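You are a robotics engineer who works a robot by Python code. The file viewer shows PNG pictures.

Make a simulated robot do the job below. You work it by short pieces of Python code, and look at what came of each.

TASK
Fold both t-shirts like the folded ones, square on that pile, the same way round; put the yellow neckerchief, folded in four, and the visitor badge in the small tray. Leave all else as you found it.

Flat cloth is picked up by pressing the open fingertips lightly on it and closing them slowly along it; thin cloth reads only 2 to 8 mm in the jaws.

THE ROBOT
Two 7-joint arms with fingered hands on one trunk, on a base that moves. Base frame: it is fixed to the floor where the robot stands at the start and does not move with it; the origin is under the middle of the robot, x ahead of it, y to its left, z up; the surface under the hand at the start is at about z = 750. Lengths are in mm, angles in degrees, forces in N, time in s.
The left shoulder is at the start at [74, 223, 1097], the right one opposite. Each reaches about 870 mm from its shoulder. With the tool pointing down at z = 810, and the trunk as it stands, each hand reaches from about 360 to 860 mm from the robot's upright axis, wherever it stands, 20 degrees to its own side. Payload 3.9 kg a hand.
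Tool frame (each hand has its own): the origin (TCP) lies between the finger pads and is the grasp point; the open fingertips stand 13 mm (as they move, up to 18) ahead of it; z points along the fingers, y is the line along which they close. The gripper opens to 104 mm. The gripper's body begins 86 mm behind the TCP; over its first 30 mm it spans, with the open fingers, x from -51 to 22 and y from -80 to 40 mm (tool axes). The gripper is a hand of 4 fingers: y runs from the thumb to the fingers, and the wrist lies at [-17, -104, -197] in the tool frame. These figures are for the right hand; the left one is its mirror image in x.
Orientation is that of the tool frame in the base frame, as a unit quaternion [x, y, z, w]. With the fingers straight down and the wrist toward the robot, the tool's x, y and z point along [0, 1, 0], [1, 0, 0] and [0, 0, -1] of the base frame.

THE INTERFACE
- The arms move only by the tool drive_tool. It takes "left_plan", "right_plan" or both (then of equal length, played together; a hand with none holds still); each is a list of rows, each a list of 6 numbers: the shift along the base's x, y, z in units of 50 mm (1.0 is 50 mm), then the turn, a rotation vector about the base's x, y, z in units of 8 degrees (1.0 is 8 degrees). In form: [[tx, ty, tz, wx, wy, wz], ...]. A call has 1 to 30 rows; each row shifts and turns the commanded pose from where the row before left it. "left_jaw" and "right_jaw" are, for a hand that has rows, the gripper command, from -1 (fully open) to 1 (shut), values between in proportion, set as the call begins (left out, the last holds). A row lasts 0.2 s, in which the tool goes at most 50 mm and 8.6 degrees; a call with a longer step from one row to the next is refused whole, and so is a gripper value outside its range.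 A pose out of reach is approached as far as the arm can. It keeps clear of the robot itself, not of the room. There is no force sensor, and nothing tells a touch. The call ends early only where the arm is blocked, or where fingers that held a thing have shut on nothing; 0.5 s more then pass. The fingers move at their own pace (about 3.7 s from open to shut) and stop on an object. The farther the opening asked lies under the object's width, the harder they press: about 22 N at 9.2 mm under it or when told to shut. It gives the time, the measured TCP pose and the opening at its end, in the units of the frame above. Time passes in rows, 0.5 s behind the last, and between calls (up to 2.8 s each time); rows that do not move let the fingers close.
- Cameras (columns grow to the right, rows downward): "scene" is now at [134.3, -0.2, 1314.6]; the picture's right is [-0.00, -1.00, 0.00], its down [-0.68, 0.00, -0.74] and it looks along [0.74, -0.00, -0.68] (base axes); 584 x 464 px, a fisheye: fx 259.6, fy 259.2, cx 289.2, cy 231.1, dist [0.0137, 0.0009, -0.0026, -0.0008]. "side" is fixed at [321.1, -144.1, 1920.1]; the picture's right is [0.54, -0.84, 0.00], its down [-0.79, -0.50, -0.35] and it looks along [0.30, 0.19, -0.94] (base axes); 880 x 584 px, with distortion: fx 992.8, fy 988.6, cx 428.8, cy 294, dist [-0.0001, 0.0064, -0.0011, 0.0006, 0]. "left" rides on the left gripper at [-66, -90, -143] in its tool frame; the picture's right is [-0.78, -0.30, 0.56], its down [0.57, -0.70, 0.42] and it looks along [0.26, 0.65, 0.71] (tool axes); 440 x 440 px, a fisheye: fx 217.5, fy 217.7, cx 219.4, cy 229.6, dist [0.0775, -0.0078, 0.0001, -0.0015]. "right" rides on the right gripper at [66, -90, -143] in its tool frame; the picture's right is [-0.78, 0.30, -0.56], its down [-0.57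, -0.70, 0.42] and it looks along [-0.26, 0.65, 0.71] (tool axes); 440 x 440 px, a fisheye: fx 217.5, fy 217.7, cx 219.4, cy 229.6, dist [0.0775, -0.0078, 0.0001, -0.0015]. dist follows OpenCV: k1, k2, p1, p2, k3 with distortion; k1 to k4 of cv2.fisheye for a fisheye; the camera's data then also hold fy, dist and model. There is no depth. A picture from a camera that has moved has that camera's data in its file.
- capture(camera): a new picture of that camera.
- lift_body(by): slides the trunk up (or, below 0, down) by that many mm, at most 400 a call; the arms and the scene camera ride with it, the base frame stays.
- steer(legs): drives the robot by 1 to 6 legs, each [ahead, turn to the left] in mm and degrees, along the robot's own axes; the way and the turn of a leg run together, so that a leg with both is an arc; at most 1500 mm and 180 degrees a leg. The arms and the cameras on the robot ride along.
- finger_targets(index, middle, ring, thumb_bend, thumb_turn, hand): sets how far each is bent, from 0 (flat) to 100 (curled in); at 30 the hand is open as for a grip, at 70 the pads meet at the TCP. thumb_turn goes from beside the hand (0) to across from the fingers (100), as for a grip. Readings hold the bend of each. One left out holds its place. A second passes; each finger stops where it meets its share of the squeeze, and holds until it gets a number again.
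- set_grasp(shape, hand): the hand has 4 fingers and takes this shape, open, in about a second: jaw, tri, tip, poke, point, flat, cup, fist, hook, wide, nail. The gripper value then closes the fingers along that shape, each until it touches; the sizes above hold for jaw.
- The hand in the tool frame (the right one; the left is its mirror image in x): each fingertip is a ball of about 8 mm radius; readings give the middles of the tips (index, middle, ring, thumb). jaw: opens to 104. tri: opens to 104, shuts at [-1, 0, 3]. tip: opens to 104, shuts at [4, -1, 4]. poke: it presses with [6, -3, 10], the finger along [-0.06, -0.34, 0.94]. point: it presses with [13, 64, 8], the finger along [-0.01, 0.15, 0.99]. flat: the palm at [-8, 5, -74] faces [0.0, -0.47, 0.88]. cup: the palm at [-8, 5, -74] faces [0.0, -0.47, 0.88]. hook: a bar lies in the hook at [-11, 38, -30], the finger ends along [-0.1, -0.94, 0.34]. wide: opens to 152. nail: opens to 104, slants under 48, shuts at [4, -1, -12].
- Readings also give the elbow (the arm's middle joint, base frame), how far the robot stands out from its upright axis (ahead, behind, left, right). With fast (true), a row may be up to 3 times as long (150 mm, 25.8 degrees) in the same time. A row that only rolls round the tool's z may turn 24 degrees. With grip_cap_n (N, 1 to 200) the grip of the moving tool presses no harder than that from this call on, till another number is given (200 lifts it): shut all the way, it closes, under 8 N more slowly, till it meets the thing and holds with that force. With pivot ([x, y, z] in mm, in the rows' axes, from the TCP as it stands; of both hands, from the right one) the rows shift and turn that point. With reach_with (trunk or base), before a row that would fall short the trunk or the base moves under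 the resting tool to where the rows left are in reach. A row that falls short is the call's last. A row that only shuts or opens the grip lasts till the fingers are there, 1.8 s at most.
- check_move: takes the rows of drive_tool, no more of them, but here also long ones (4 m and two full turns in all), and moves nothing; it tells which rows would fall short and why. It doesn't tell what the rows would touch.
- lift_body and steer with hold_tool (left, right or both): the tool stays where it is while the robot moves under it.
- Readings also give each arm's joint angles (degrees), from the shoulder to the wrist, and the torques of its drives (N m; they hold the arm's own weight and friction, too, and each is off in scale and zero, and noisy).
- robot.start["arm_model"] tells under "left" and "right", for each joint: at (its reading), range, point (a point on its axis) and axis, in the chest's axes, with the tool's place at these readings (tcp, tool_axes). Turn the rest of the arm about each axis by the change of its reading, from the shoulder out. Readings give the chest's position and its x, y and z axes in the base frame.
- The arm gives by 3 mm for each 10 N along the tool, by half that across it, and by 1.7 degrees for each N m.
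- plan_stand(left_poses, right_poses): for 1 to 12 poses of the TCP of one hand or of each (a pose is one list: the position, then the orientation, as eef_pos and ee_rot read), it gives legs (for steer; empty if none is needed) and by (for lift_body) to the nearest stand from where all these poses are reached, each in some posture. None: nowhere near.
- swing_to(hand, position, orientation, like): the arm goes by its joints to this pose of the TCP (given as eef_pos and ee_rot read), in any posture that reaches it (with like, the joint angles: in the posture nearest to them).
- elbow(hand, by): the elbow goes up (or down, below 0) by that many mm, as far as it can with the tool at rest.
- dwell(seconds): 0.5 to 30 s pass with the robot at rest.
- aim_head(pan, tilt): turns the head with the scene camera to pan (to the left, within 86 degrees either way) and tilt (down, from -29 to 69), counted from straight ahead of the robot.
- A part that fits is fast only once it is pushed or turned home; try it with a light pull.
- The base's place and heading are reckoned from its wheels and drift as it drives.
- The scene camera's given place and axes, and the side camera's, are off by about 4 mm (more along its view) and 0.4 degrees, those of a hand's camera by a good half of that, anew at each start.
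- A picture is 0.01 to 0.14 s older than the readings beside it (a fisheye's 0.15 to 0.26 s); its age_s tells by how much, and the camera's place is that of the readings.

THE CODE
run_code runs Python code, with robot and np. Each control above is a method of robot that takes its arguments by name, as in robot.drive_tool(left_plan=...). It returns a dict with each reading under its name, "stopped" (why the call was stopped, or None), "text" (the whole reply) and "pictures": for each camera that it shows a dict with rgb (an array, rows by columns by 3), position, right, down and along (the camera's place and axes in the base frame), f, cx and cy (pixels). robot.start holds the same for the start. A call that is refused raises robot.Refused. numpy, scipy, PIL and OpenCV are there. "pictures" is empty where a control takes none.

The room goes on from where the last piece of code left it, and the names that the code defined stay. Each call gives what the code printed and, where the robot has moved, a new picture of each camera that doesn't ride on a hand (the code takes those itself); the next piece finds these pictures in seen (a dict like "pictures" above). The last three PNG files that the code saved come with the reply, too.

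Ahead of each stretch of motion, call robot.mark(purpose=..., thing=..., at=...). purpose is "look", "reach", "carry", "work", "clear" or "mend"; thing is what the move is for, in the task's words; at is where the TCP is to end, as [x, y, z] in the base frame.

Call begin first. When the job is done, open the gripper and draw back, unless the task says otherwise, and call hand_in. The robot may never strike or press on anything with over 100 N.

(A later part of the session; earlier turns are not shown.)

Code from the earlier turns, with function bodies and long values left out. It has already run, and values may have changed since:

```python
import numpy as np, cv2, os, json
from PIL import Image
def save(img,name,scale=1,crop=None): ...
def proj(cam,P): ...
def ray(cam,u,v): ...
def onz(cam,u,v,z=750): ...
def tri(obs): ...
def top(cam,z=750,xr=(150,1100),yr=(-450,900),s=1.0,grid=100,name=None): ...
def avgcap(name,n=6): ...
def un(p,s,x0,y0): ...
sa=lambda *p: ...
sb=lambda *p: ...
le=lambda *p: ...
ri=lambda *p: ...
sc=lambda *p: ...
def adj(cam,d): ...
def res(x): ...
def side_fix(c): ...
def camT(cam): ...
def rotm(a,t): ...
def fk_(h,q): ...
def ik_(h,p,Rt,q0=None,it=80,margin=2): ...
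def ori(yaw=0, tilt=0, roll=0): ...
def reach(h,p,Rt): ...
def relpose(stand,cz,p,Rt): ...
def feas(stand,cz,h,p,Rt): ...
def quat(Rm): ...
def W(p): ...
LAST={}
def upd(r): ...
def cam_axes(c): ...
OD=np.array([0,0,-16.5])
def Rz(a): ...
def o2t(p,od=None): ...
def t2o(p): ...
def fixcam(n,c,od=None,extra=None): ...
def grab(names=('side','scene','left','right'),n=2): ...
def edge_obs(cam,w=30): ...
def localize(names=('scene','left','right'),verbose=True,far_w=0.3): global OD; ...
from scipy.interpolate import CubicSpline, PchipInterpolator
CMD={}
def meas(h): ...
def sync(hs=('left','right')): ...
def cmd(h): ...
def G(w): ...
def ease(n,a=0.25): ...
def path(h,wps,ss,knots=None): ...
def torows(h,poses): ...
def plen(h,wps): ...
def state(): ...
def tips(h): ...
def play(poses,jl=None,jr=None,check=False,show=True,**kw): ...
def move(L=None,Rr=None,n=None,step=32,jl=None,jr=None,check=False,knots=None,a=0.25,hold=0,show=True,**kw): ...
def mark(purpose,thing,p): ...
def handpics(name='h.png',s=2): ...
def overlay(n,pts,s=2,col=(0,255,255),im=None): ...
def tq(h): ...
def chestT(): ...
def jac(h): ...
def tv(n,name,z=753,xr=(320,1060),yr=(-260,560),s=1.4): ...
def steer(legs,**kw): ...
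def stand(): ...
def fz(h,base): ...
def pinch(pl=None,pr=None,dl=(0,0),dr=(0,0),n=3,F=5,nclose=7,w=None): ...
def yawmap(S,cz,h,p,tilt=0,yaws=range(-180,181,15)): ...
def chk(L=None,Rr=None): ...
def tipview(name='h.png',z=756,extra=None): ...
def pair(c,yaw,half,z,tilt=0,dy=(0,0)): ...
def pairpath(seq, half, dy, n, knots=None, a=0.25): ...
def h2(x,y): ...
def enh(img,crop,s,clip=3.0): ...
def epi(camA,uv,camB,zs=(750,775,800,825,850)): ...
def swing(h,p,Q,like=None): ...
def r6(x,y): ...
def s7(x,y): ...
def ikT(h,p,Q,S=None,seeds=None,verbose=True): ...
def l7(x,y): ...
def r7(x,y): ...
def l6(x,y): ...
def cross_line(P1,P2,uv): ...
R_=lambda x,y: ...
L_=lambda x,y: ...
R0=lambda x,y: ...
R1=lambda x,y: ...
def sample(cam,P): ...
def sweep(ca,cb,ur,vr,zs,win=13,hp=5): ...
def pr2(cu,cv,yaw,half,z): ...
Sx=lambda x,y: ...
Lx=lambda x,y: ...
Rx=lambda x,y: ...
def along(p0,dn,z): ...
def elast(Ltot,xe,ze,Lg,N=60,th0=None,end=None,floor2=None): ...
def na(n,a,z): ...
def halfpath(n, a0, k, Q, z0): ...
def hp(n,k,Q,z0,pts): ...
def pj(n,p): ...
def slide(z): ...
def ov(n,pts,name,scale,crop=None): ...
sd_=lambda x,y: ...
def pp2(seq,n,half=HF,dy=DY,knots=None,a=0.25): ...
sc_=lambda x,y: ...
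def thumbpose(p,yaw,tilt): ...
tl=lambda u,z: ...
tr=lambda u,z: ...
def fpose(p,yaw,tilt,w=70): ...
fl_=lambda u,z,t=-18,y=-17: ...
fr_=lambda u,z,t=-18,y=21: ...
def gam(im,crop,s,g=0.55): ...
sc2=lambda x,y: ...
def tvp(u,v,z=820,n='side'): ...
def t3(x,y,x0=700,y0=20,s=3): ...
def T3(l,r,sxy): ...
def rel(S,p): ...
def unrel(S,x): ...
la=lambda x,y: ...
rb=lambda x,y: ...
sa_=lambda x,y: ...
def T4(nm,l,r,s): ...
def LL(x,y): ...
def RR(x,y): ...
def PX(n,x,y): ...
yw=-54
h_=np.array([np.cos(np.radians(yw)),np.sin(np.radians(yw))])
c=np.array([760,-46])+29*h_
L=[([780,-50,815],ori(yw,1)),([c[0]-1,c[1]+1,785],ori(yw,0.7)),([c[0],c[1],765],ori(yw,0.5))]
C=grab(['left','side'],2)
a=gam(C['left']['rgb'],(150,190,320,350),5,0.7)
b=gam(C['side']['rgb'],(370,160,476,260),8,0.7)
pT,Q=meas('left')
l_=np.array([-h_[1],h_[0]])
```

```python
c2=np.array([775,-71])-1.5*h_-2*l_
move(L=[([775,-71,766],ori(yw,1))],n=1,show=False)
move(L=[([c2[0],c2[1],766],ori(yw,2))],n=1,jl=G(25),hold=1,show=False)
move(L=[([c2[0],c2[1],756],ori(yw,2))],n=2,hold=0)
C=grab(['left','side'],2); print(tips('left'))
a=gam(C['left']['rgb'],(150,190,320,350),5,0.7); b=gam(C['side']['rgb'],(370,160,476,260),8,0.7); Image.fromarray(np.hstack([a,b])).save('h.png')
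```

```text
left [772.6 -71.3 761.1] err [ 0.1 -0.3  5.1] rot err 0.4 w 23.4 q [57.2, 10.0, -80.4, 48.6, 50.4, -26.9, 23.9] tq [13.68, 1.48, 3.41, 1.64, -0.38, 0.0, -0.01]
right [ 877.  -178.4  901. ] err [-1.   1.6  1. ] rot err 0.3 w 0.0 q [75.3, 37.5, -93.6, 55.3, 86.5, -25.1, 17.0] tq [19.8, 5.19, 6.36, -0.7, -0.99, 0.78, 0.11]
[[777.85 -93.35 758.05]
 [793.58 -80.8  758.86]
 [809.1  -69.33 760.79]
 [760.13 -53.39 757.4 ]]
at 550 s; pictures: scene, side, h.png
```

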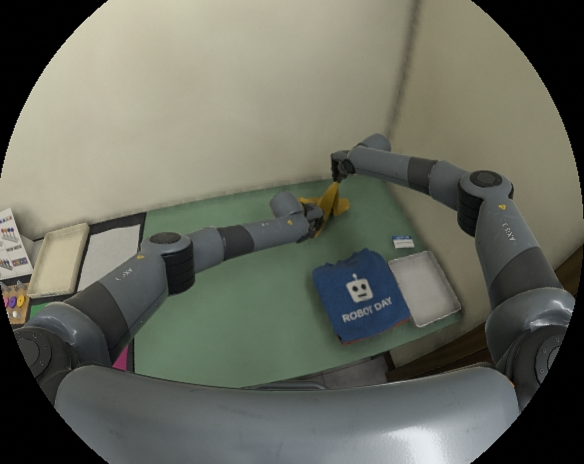

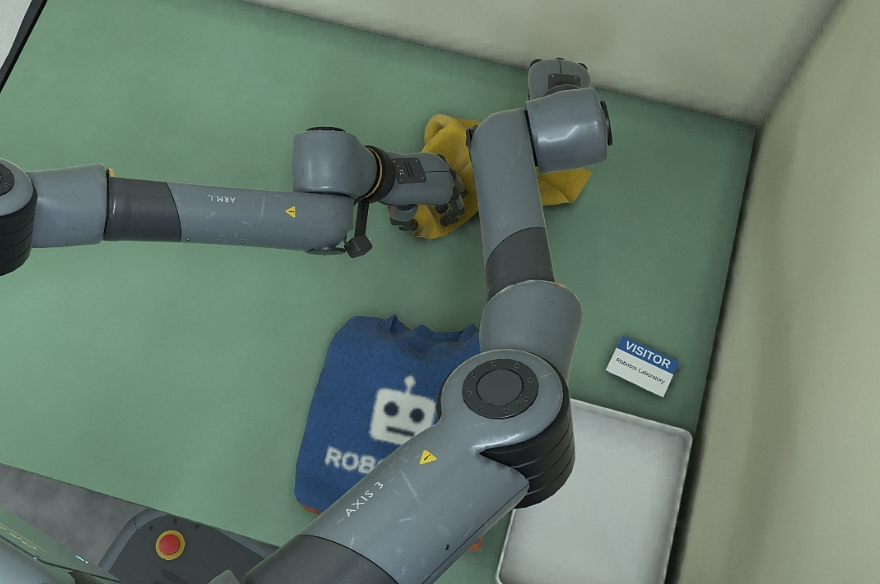

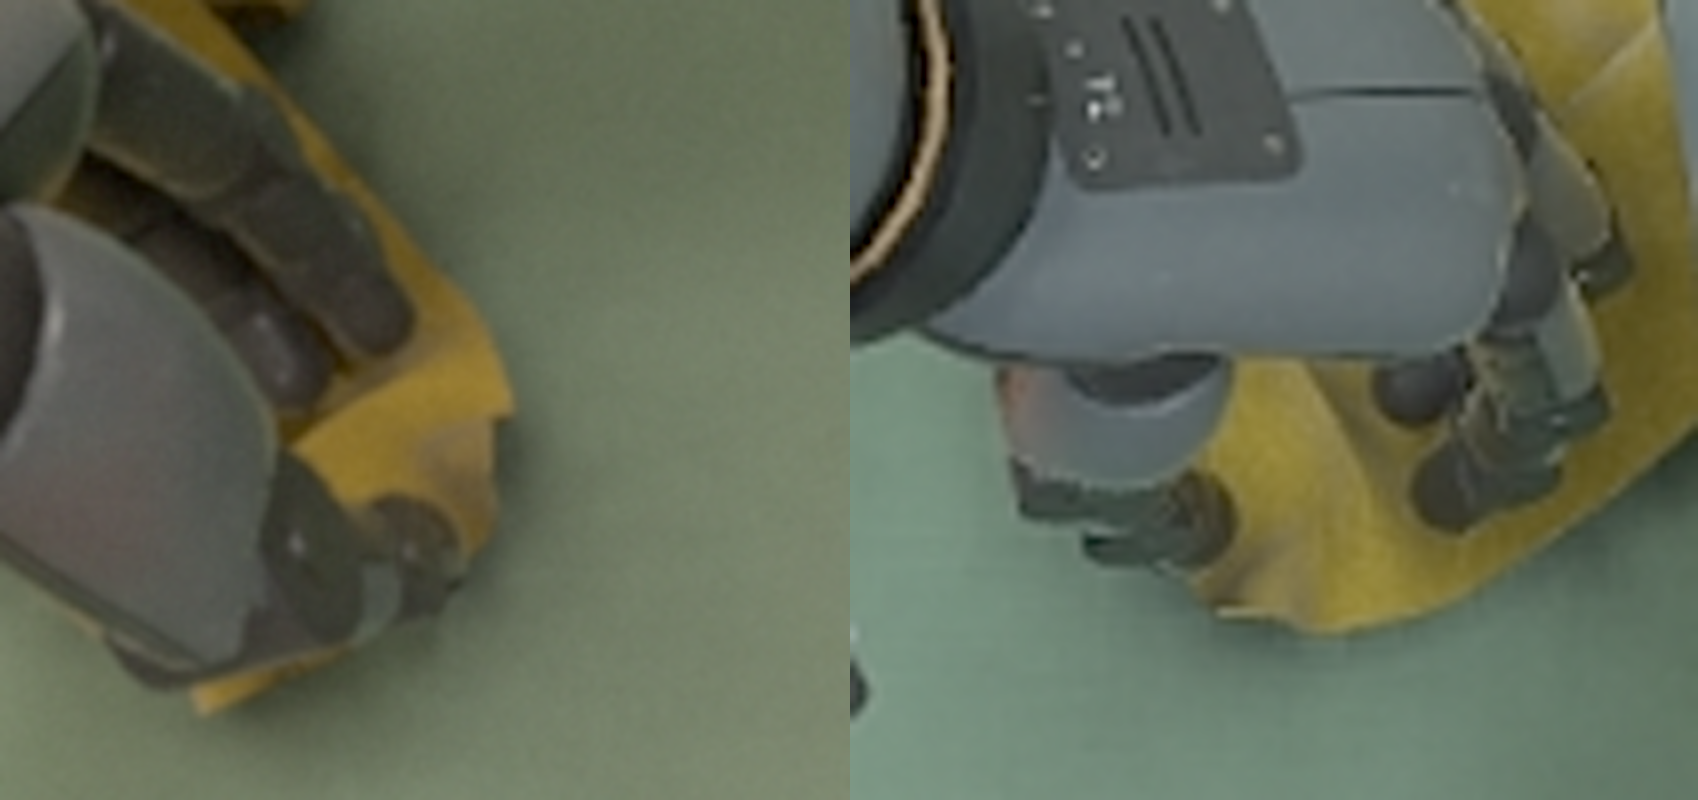

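```python
move(L=[([c2[0],c2[1],756.5],ori(yw,2))],n=1,jl=G(12),hold=2)
C=grab(['left','side'],2); print(tips('left'))
a=gam(C['left']['rgb'],(150,190,320,350),5,0.7); b=gam(C['side']['rgb'],(370,160,476,260),8,0.7); Image.fromarray(np.hstack([a,b])).save('h.png')
```

```text
left [772.9 -72.1 759.3] err [ 0.4 -1.1  2.8] rot err 0.5 w 6.8 q [56.9, 10.0, -80.4, 48.5, 50.1, -26.4, 24.1] tq [14.74, 1.39, 3.84, 1.64, -0.41, 0.0, -0.04]
right [ 877.3 -179.1  900.6] err [-0.7  0.9  0.6] rot err 0.3 w 0.0 q [75.3, 37.6, -93.6, 55.3, 86.5, -25.1, 17.0] tq [19.95, 5.27, 6.5, -1.17, -1.06, 0.79, 0.08]
[[772.25 -81.51 756.69]
 [787.04 -73.65 755.89]
 [800.4  -59.16 757.84]
 [767.68 -64.17 757.72]]
at 552 s; pictures: scene, side, h.png
```

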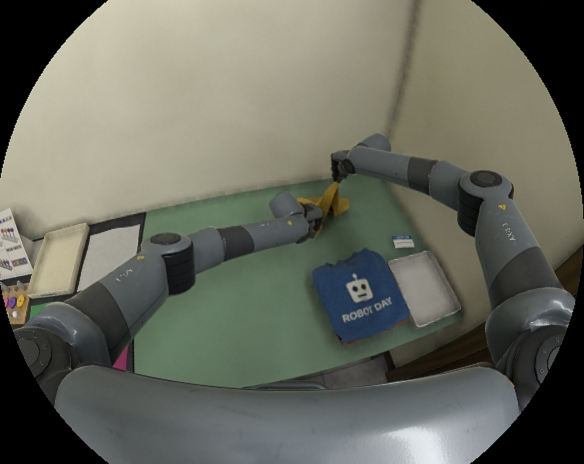

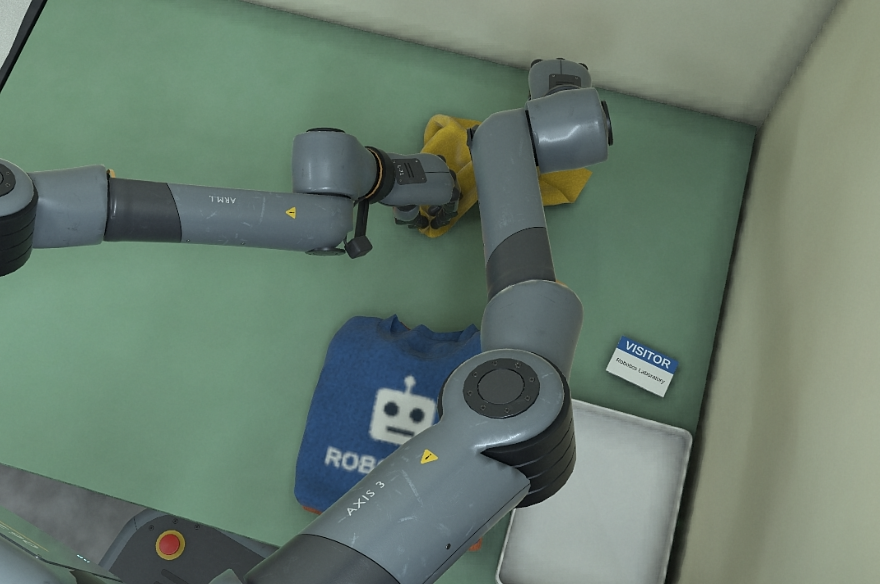

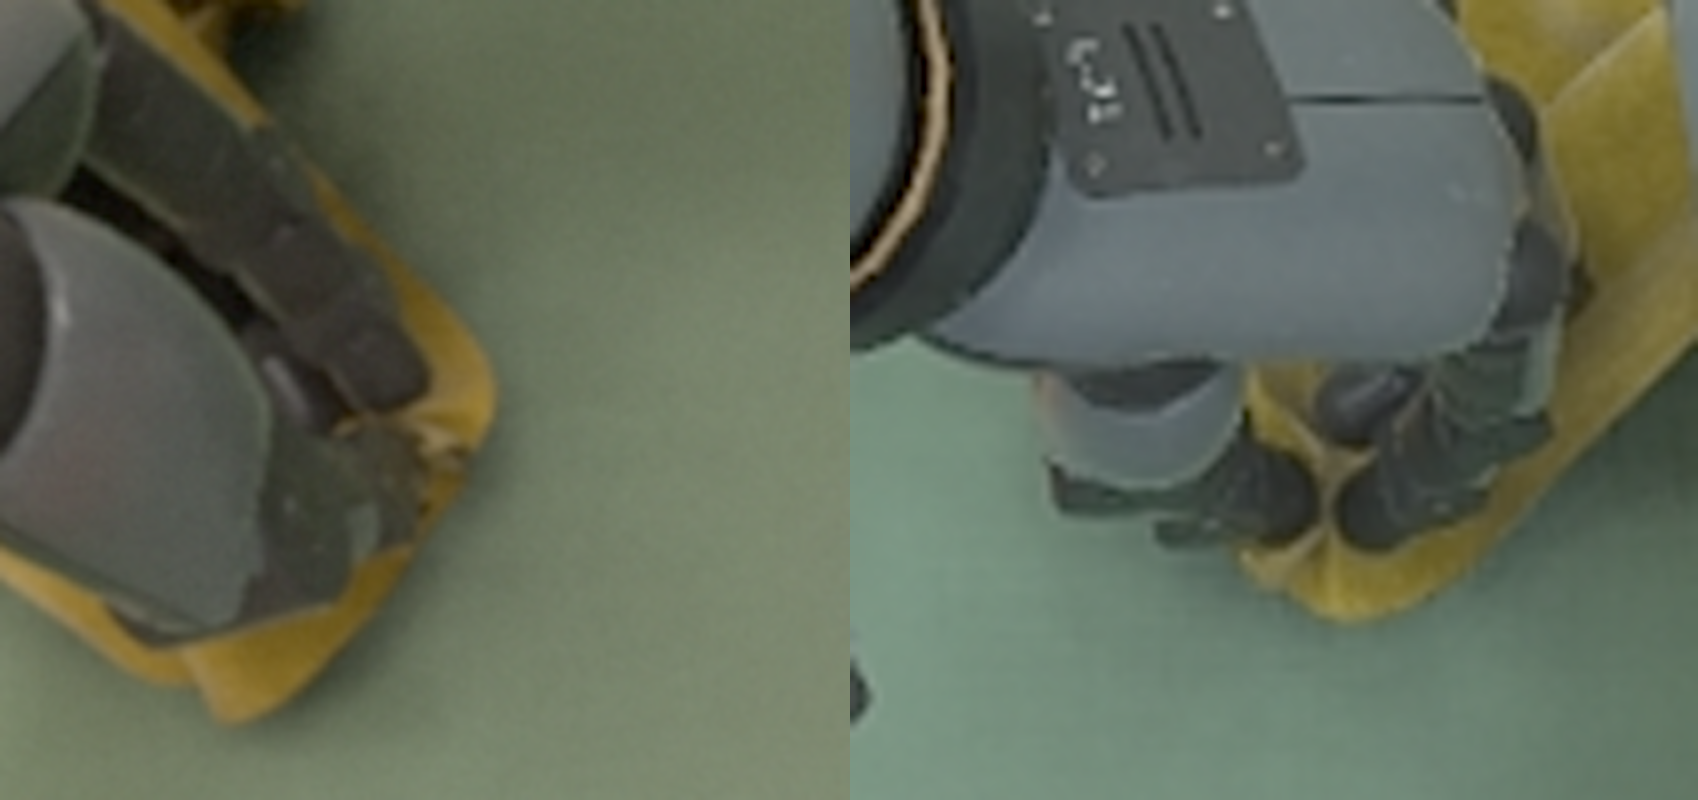

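```python
move(L=[([c2[0],c2[1],756.5],ori(yw,2))],n=1,jl=1,hold=4,show=False)
mark('carry','yellow neckerchief',[778,-62,795])
move(L=[([774,-70,770],ori(yw,2)),([778,-62,795],ori(yw+2,2))],n=5)
C=grab(['left','side'],2); print(tips('left'))
a=gam(C['left']['rgb'],(150,190,320,350),5,0.7); b=gam(C['side']['rgb'],(370,150,476,250),8,0.7); Image.fromarray(np.hstack([a,b])).save('h.png')
```

```text
left [778.  -61.8 794.5] err [ 0.   0.2 -0.5] rot err 0.4 w 0.0 q [57.8, 16.9, -79.3, 59.6, 45.0, -31.7, 31.9] tq [18.98, 1.58, 6.42, 2.23, -0.82, 0.67, 0.0]
right [ 877.9 -178.9  900.2] err [-0.1  1.1  0.2] rot err 0.3 w 0.0 q [75.3, 37.5, -93.6, 55.3, 86.6, -25.1, 17.0] tq [20.12, 5.22, 6.4, -0.75, -1.08, 0.82, 0.1]
[[777.04 -72.54 790.66]
 [789.63 -57.79 791.11]
 [801.82 -44.5  793.88]
 [773.8  -56.99 792.05]]
at 555 s; pictures: scene, side, h.png
```

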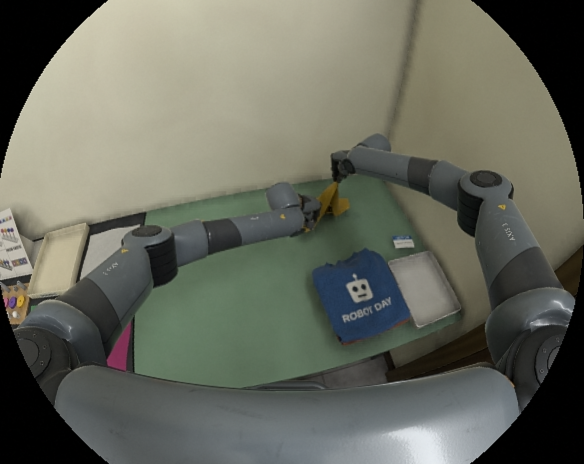

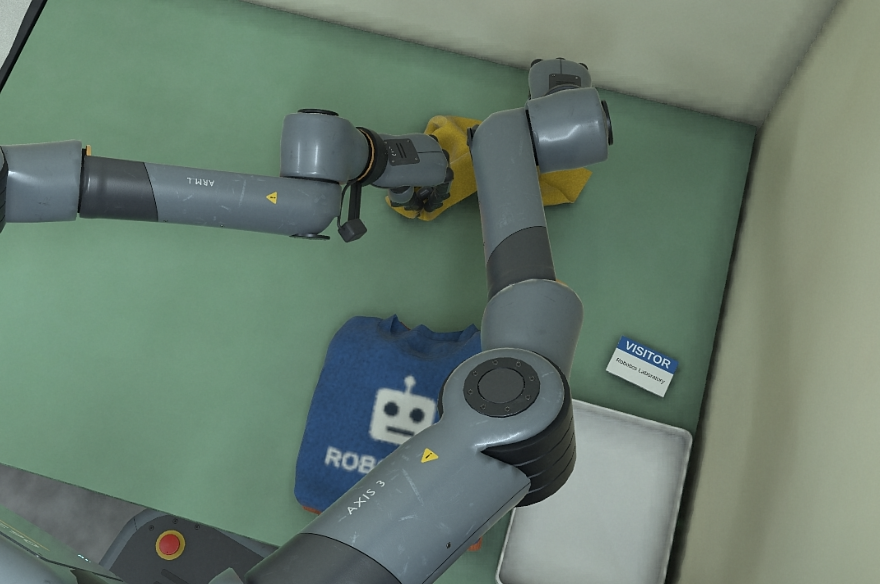

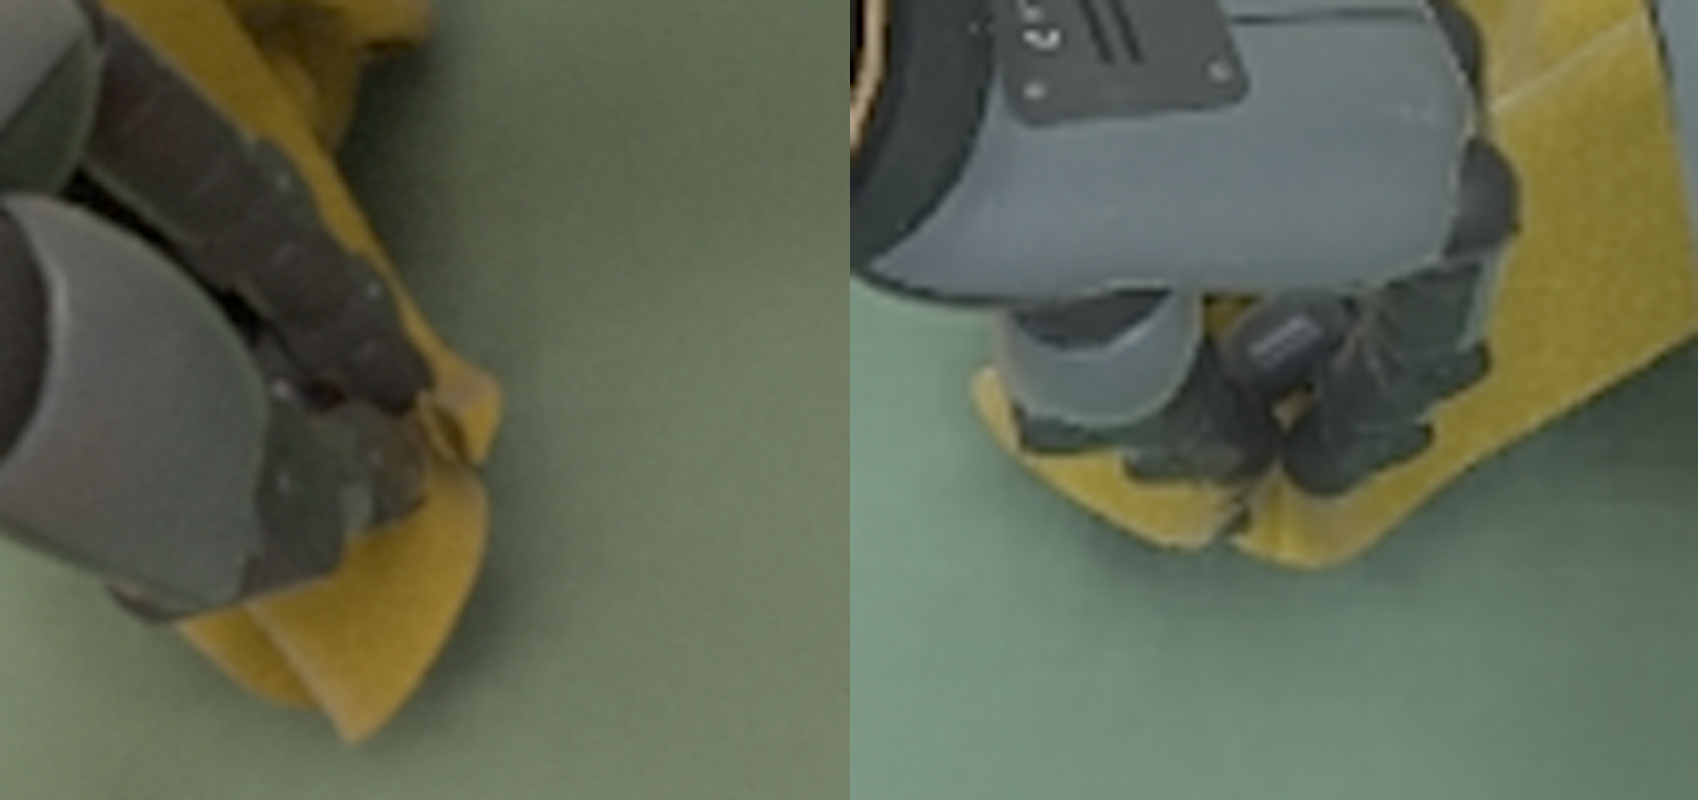

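```python
L=[([790,10,900],ori(-50,2)),([790,110,1010],ori(-48,3)),([770,190,1075],ori(-48,3))]
Rr=[([858,-160,965],ori(12,4)),([820,-85,1030],ori(14,4)),([780,-15,1078],ori(16,3))]
def dens(h,w,n=24,knots=None): return path(h,w,ease(n,0.25),knots)
kn=[0,1,2,2.9]
PL=dens('left',L,20,kn);PR=dens('right',Rr,20,kn)
print([int(np.linalg.norm(a[0]-b[0])) for a,b in zip(PL,PR)])
print(chk(L=PL,Rr=PR))
```

```text
[186, 186, 187, 187, 188, 189, 192, 196, 197, 197, 197, 197, 198, 199, 201, 202, 204, 204, 205, 205]
every row is in reach
True
at 555 s; pictures: scene, side
```

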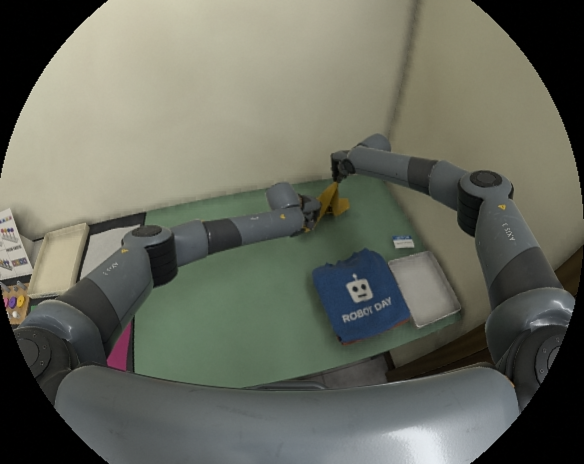

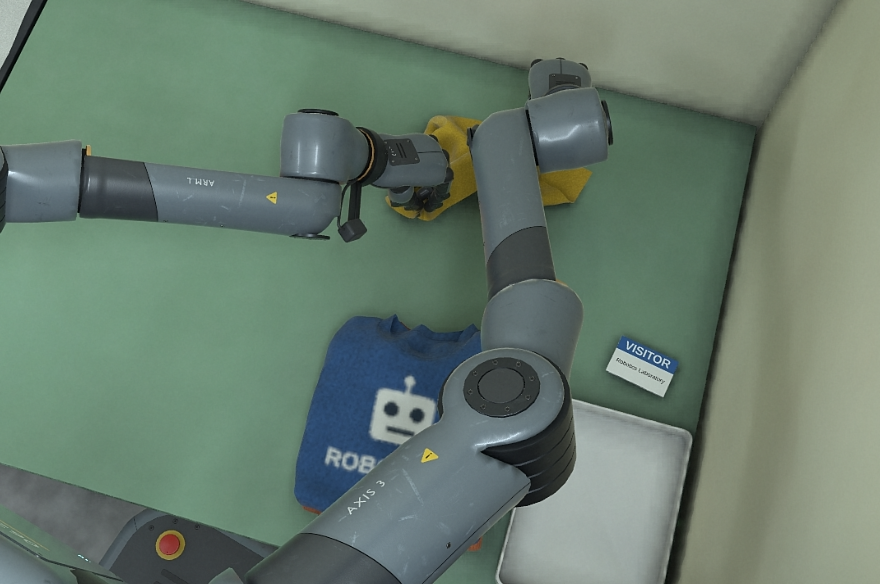

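```python
mark('carry','yellow neckerchief',[770,190,1075])
play({'left':PL,'right':PR})
C=grab(['left','right','side','scene'],1); handpics('h.png')
```

```text
left [ 770.5  190.  1073.9] err [ 0.5  0.  -1.1] rot err 0.5 w 0.0 q [59.5, 79.0, -57.6, 118.6, 76.1, -49.5, 22.7] tq [14.52, 7.51, 8.85, -0.84, -1.09, 0.23, -0.07]
right [ 779.5  -13.1 1078.6] err [-0.5  1.9  0.6] rot err 0.6 w 0.0 q [92.8, 55.4, -91.6, 103.6, 67.6, -43.8, 52.7] tq [16.47, 5.87, 8.59, -1.4, -1.39, 0.0, -0.06]
at 560 s; pictures: scene, side, h.png
```

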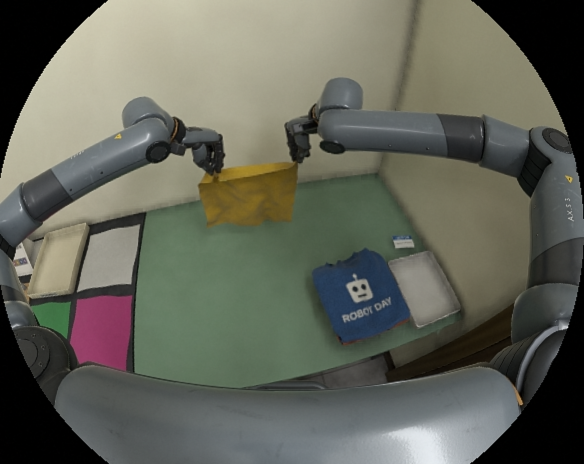

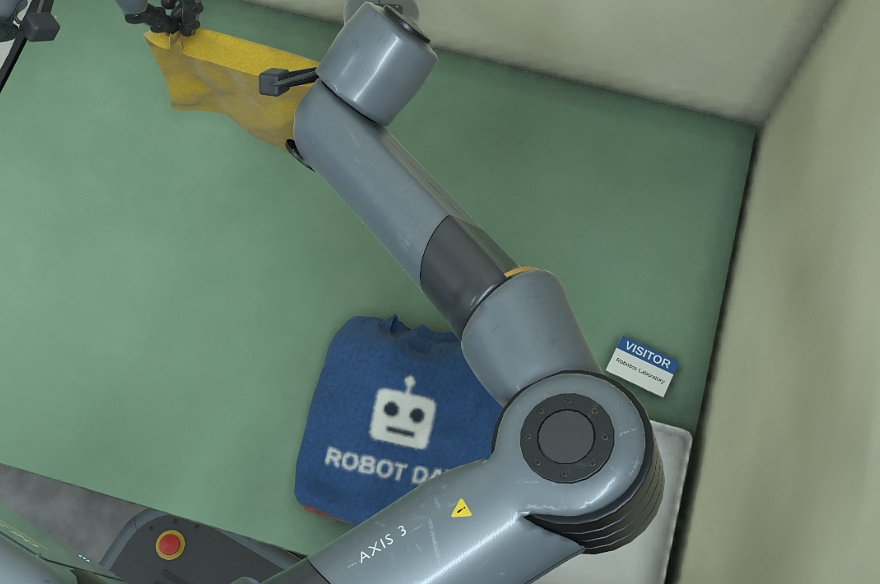

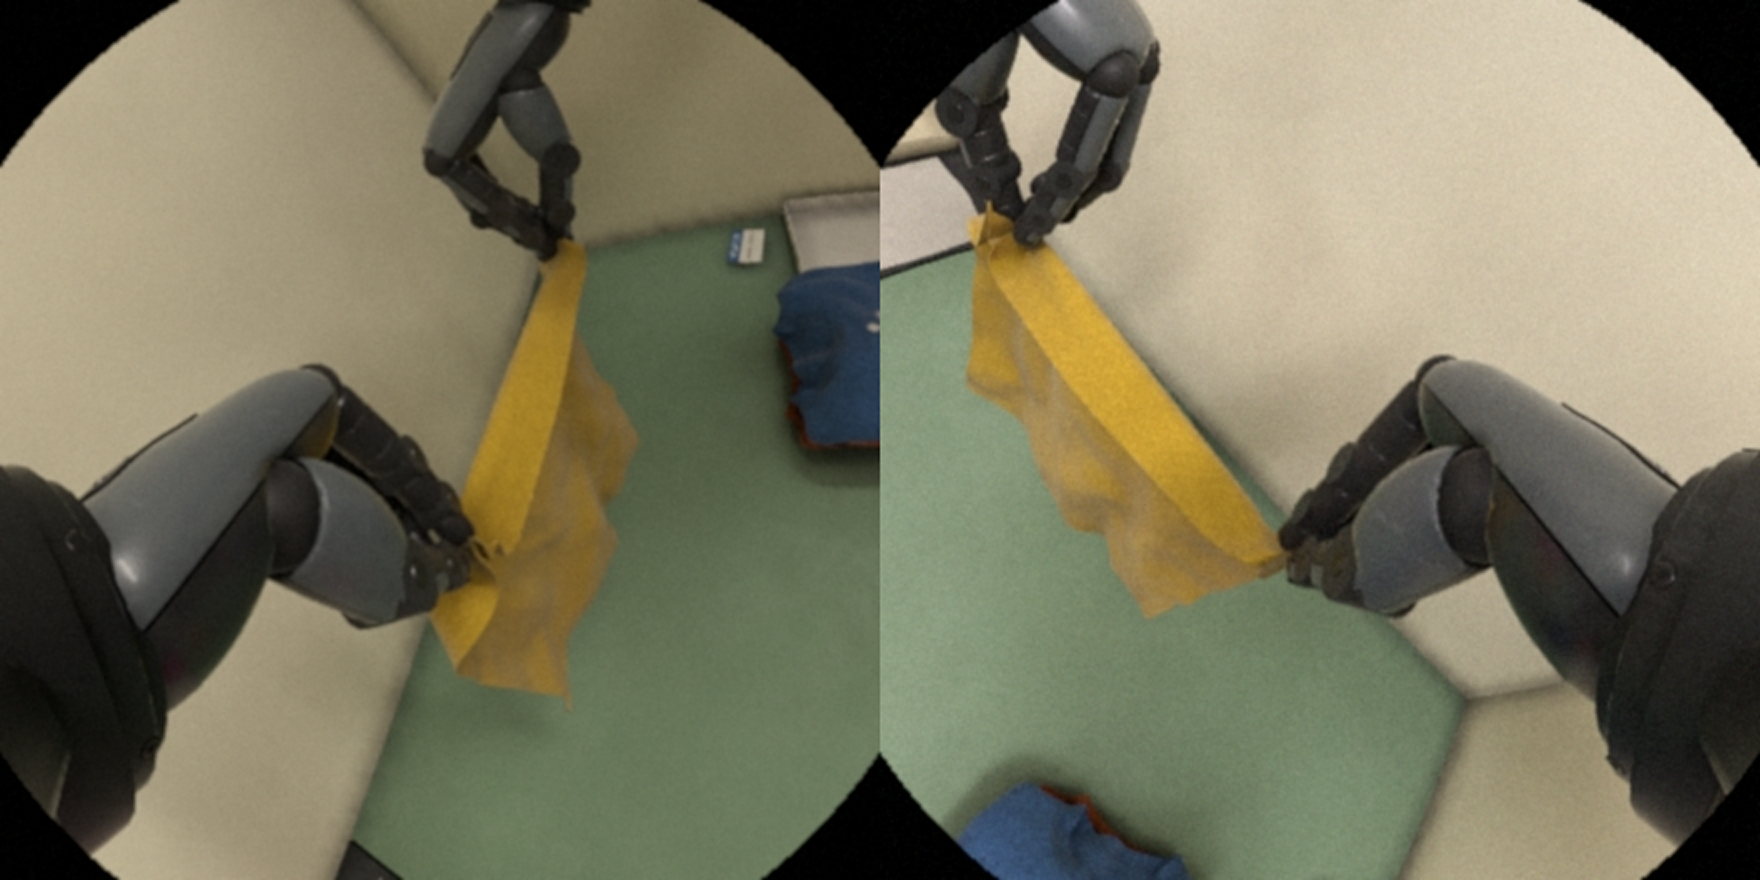

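```python
C=grab(['left','right','side','scene'],3); handpics('h.png')
Image.fromarray(gam(C['scene']['rgb'],(180,130,330,245),8,0.7)).save('c.png')
Image.fromarray(gam(C['side']['rgb'],(110,0,350,170),6,0.7)).save('s.png')
state()
```

```text
left [ 770.5  190.  1073.9] err [ 0.5  0.  -1.1] rot err 0.5 w 0.0 q [59.5, 79.0, -57.6, 118.6, 76.1, -49.5, 22.7] tq [14.52, 7.51, 8.85, -0.84, -1.09, 0.23, -0.07]
right [ 779.5  -13.1 1078.6] err [-0.5  1.9  0.6] rot err 0.6 w 0.0 q [92.8, 55.4, -91.6, 103.6, 67.6, -43.8, 52.7] tq [16.47, 5.87, 8.59, -1.4, -1.39, 0.0, -0.06]
at 560 s; pictures: h.png, c.png, s.png
```

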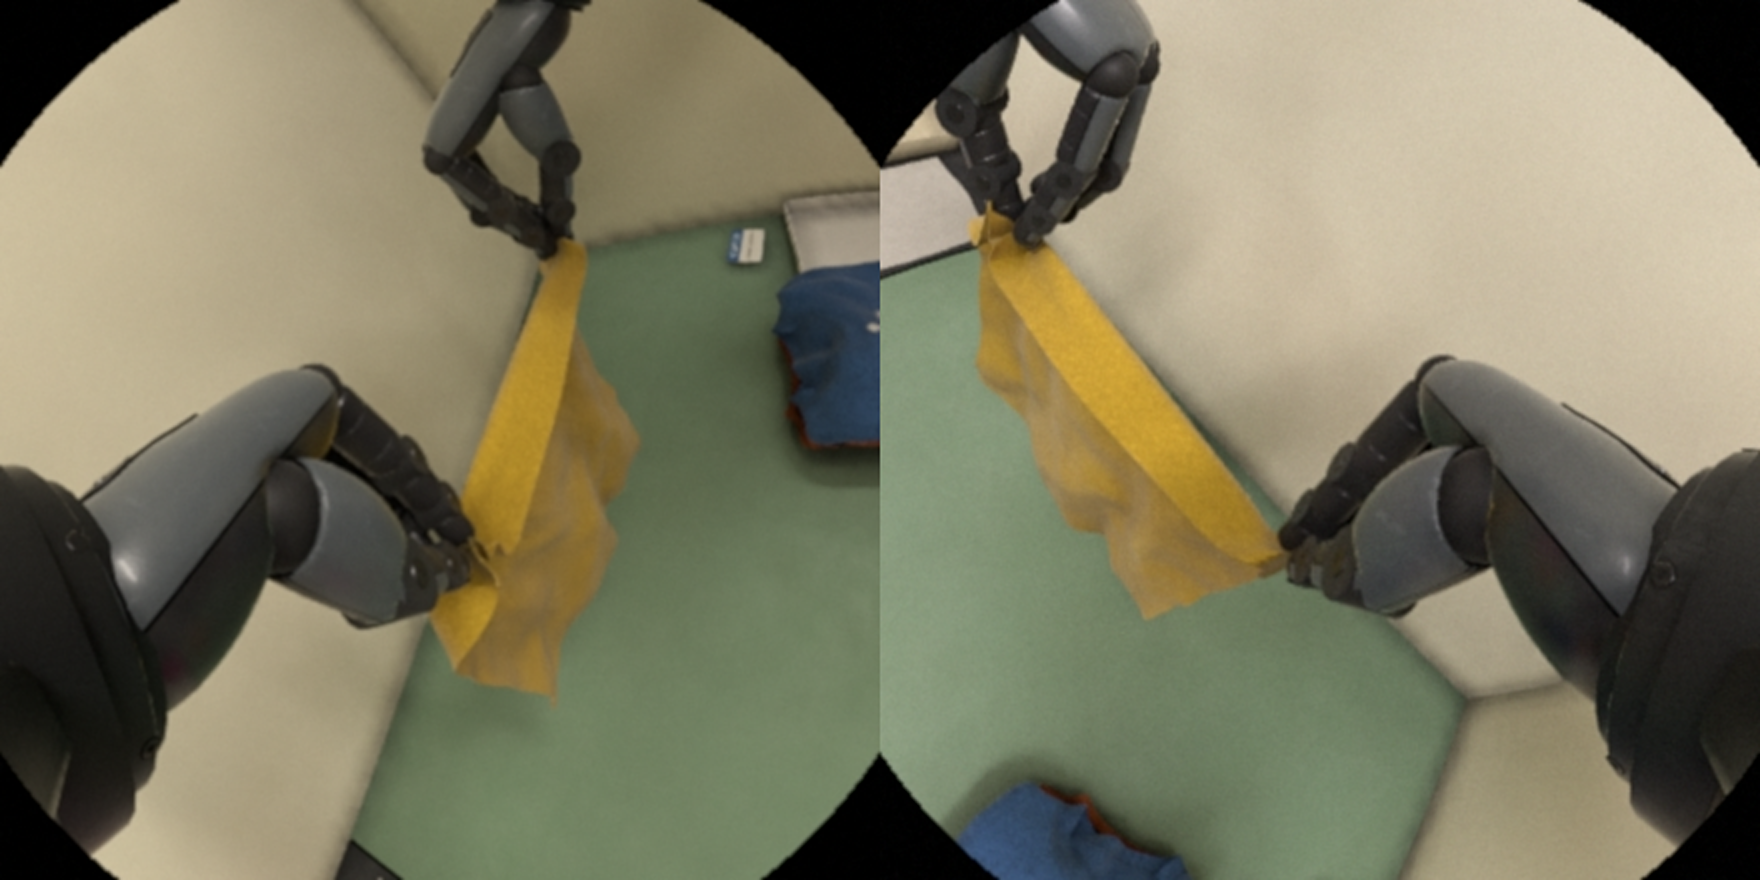

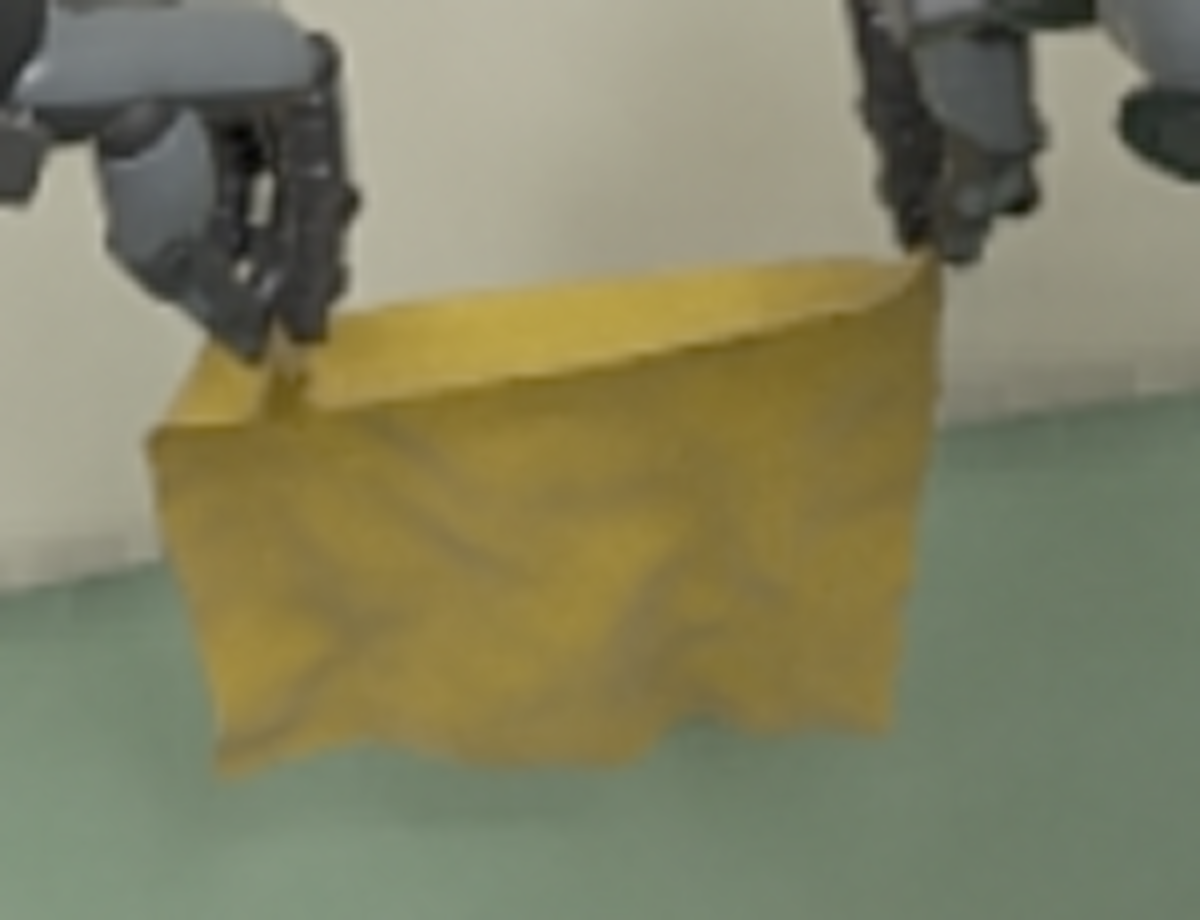

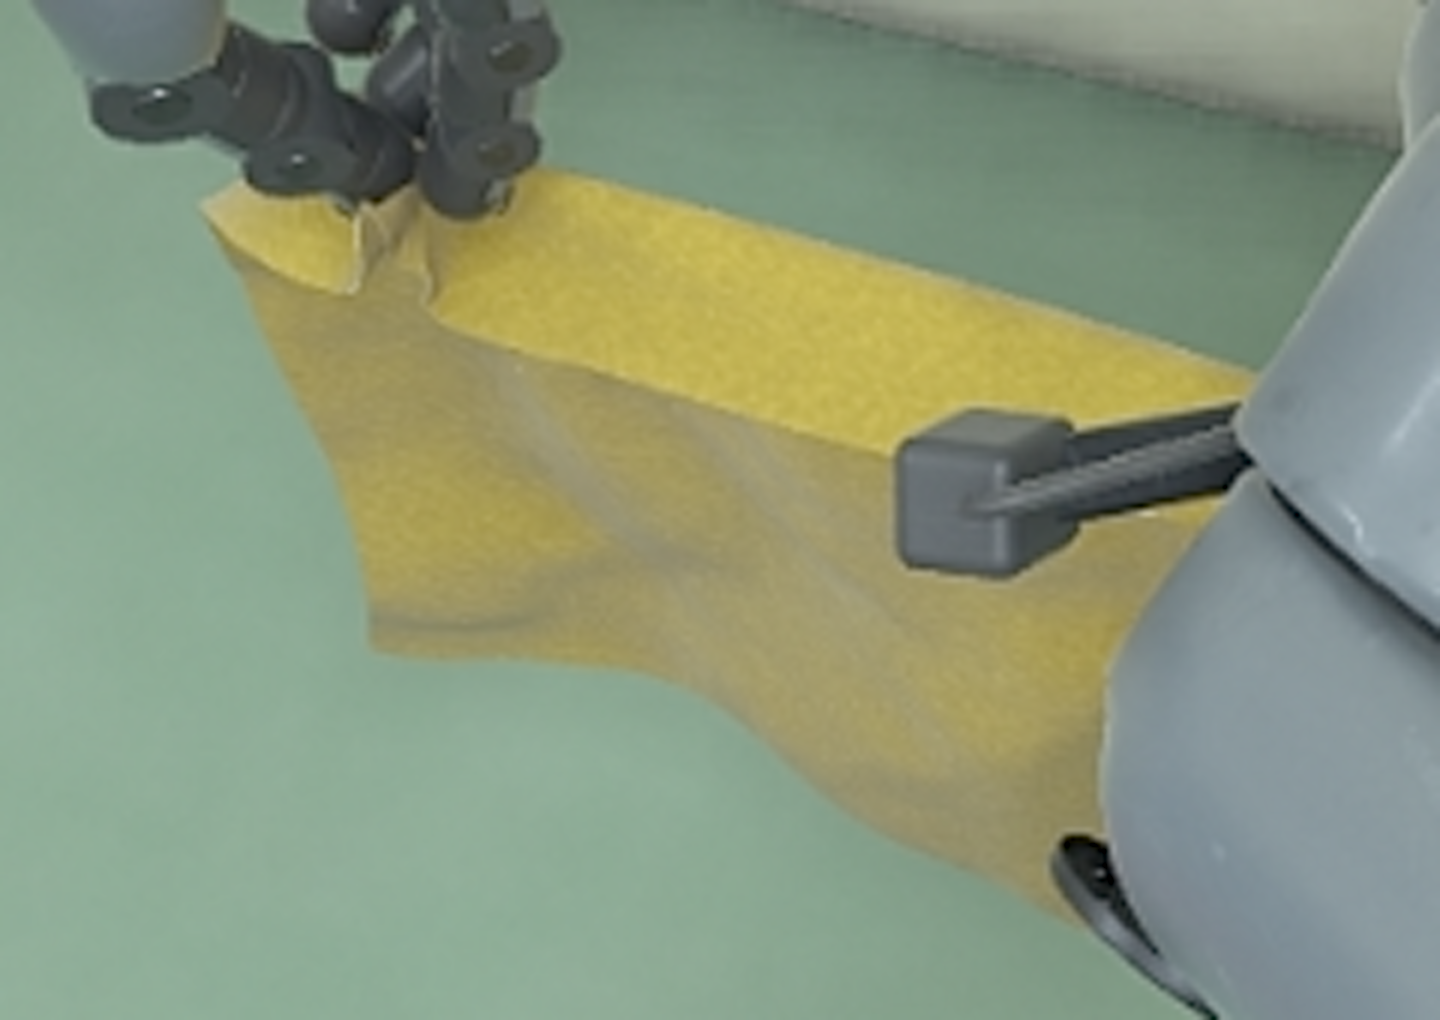

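```python
def HL(x,y): return (C['left'],x/2-.25,y/2-.25)
def HR(x,y): return (C['right'],(x-880)/2-.25,y/2-.25)
def SC(x,y): return (C['scene'],180+x/8-.44,130+y/8-.44)
def SD(x,y): return (C['side'],110+x/6-.42,y/6-.42)
pts={'BL':[HL(555,703),HR(980,372),SC(220,778),SD(372,652)],'BR':[HL(638,440),HR(1148,618),SC(888,735)],'TL':[HL(455,668),HR(970,232),SC(150,437),SD(203,207)],
'pl_l':[HL(497,590),SC(258,422),SD(352,292)],'pl_r':[HL(508,553),HR(995,258),SC(310,412),SD(440,320)],'TR':[HL(583,247),HR(1283,555),SC(935,258)]}
K={}
for k,o in pts.items():
    K[k],e=tri(o); print(k,K[k].round(1),e)
for a,b in[('BL','BR'),('TL','BL'),('TR','BR'),('TL','TR'),('TL','pl_l'),('pl_r','TR')]: print(a,b,np.linalg.norm(K[a]-K[b]).round())
print(tips('left'),tips('right'))
```

```text
BL [792.4 257.1 864. ] [4.5 7.2 3.8 0.8]
BR [782.5  -1.9 829.1] [3.4 3.9 4.5]
TL [ 776.3  237.  1040.2] [1.5 2.4 1.  3.3]
pl_l [ 760.4  199.3 1052.9] [2.6 2.  2.8]
pl_r [ 758.9  183.  1057.8] [3.4 6.3 4.1 2. ]
TR [ 761.9   -8.2 1068.7] [9.8 7.9 2.1]
BL BR 262.0
TL BL 178.0
TR BR 241.0
TL TR 247.0
TL pl_l 43.0
pl_r TR 192.0
[[ 770.15  179.2  1070.19]
 [ 781.78  194.73 1070.49]
 [ 793.1   208.8  1073.14]
 [ 766.46  196.04 1071.04]] [[ 779.     -5.56 1074.55]
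 [ 780.52  -24.29 1075.38]
 [ 787.8   -40.52 1077.68]
 [ 772.47  -17.56 1074.52]]
at 560 s; pictures: none, as the robot has not moved
```

```python
def kpath(seq,n,knots=None,a=0.25):
    # rows: uL,vL,zL,yawL,tiltL,uR,vR,zR,yawR,tiltR ; the present pose is put in front
    def cur(h):
        p,Q=CMD[h]; hd=Q[:,1]; yaw=np.degrees(np.arctan2(hd[1],hd[0])); tl=np.degrees(np.arcsin(hd[2])); return list(p)+[yaw,tl]
    S=np.array([cur('left')+cur('right')]+[list(s) for s in seq],float)
    if knots is None:
        d=np.maximum(np.linalg.norm(np.diff(S[:,0:3],axis=0),axis=1),np.linalg.norm(np.diff(S[:,5:8],axis=0),axis=1)); knots=np.r_[0,np.cumsum(d)]
    k=np.array(knots,float)/knots[-1]; X=PchipInterpolator(k,S)(np.clip(ease(n,a),0,1))
    return {'left':[(x[0:3],ori(x[3],x[4])) for x in X],'right':[(x[5:8],ori(x[8],x[9])) for x in X]}
def kk(u,z,vr=60,yl=-50,yr=14,tl=3,tr=3,dz=-10,du=0,sp=203): return [u+du,vr+sp,z+dz,yl,tl,u,vr,z,yr,tr]
print(CMD['left'][0],CMD['right'][0])
seq=[kk(680,1065,35),kk(625,1035,58),kk(640,990),kk(720,905),kk(800,840),kk(865,828)]
P=kpath(seq,30)
print([int(np.linalg.norm(a[0]-b[0])) for a,b in zip(P['left'],P['right'])])
print(np.array([p[0] for p in P['right']]).round())
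r=play(P,check=True)
```

```text
[ 684.86  395.76 1075.  ] [ 751.95  201.79 1078.  ]
[205, 205, 206, 206, 206, 205, 204, 204, 203, 203, 203, 203, 203, 203, 203, 203, 203, 203, 203, 203, 203, 203, 203, 203, 203, 203, 203, 203, 203, 203]
[[ 751.  192. 1078.]
 [ 750.  178. 1078.]
 [ 748.  159. 1078.]
 [ 745.  137. 1077.]
 [ 740.  113. 1077.]
 [ 732.   89. 1076.]
 [ 722.   67. 1074.]
 [ 711.   51. 1072.]
 [ 698.   40. 1069.]
 [ 685.   35. 1066.]
 [ 668.   38. 1062.]
 [ 643.   48. 1052.]
 [ 626.   57. 1038.]
 [ 628.   59. 1019.]
 [ 638.   60.  995.]
 [ 649.   60.  975.]
 [ 664.   60.  957.]
 [ 681.   60.  940.]
 [ 699.   60.  923.]
 [ 717.   60.  907.]
 [ 735.   60.  891.]
 [ 752.   60.  873.]
 [ 770.   60.  857.]
 [ 790.   60.  844.]
 [ 808.   60.  838.]
 [ 825.   60.  833.]
 [ 839.   60.  830.]
 [ 851.   60.  829.]
 [ 860.   60.  828.]
 [ 865.   60.  828.]]
every row is in reach
left fingertips at the last pose, as now bent (base frame): [[758.0, 482.0, 814.0], [765.0, 499.0, 815.0], [773.0, 516.0, 817.0], [750.0, 497.0, 815.0]]
right fingertips at the last pose, as now bent (base frame): [[809.0, 305.0, 825.0], [816.0, 288.0, 825.0], [826.0, 273.0, 827.0], [806.0, 292.0, 825.0]]
at 560 s; pictures: scene, side
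```

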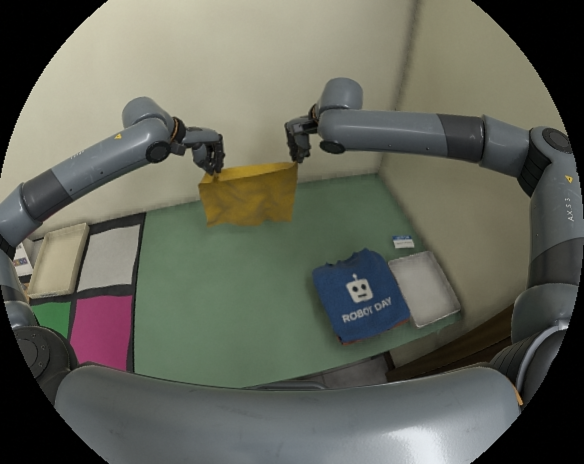

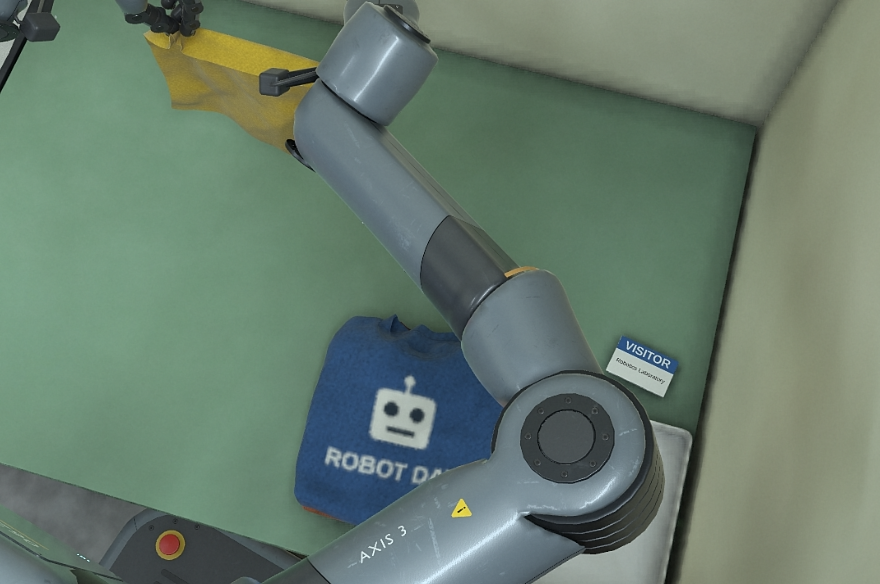

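```python
def curT(h):
    p,Q=CMD[h]; p=o2t(p); Q=Rz(OD[2])@Q; hd=Q[:,1]
    return list(p)+[np.degrees(np.arctan2(hd[1],hd[0])),np.degrees(np.arcsin(hd[2]))]
def kpath(seq,n,knots=None,a=0.25):
    S=np.array([curT('left')+curT('right')]+[list(s) for s in seq],float)
    if knots is None:
        d=np.maximum(np.linalg.norm(np.diff(S[:,0:3],axis=0),axis=1),np.linalg.norm(np.diff(S[:,5:8],axis=0),axis=1)); knots=np.r_[0,np.cumsum(d)]
    k=np.array(knots,float)/knots[-1]; X=PchipInterpolator(k,S)(np.clip(ease(n,a),0,1))
    return {'left':[(x[0:3],ori(x[3],x[4])) for x in X],'right':[(x[5:8],ori(x[8],x[9])) for x in X]}
print(np.round(curT('left'),1),np.round(curT('right'),1))
seq1=[kk(700,1065,42,dz=-6,du=-4),kk(630,1030,65)]
seq2=[kk(645,990,65),kk(720,905,65),kk(800,842,65),kk(865,830,65)]
P1_=kpath(seq1,13,a=0.4)
P=kpath(seq1+seq2,30)
print(np.array([p[0] for p in P1_['right']]).round().tolist())
r=play(P,check=True)
S_=stand()
for s in [kk(790,865,65),kk(720,830,65),kk(660,770,65,dz=-5),kk(660,770,65,dz=-5,yl=-80)]:
    print(s,feas(S_[:3],S_[3],'left',np.array(s[:3],float),ori(*s[3:5])) is not None,feas(S_[:3],S_[3],'right',np.array(s[5:8],float),ori(*s[8:10])) is not None)
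```

```text
[ 770.  190. 1075.  -48.    3.] [ 780.  -15. 1078.   16.    3.]
[[776.0, -11.0, 1078.0], [770.0, -5.0, 1078.0], [760.0, 3.0, 1077.0], [747.0, 13.0, 1075.0], [731.0, 25.0, 1072.0], [715.0, 34.0, 1069.0], [699.0, 42.0, 1065.0], [683.0, 49.0, 1059.0], [666.0, 56.0, 1052.0], [652.0, 60.0, 1044.0], [642.0, 63.0, 1037.0], [634.0, 64.0, 1033.0], [630.0, 65.0, 1030.0]]
every row is in reach
left fingertips at the last pose, as now bent (base frame): [[756.0, 488.0, 816.0], [764.0, 504.0, 817.0], [771.0, 521.0, 819.0], [749.0, 502.0, 817.0]]
right fingertips at the last pose, as now bent (base frame): [[808.0, 310.0, 826.0], [814.0, 293.0, 827.0], [825.0, 278.0, 829.0], [805.0, 297.0, 827.0]]
[790, 268, 855, -50, 3, 790, 65, 865, 14, 3] True True
[720, 268, 820, -50, 3, 720, 65, 830, 14, 3] True True
[660, 268, 765, -50, 3, 660, 65, 770, 14, 3] True True
[660, 268, 765, -80, 3, 660, 65, 770, 14, 3] True True
at 560 s; pictures: scene, side
```

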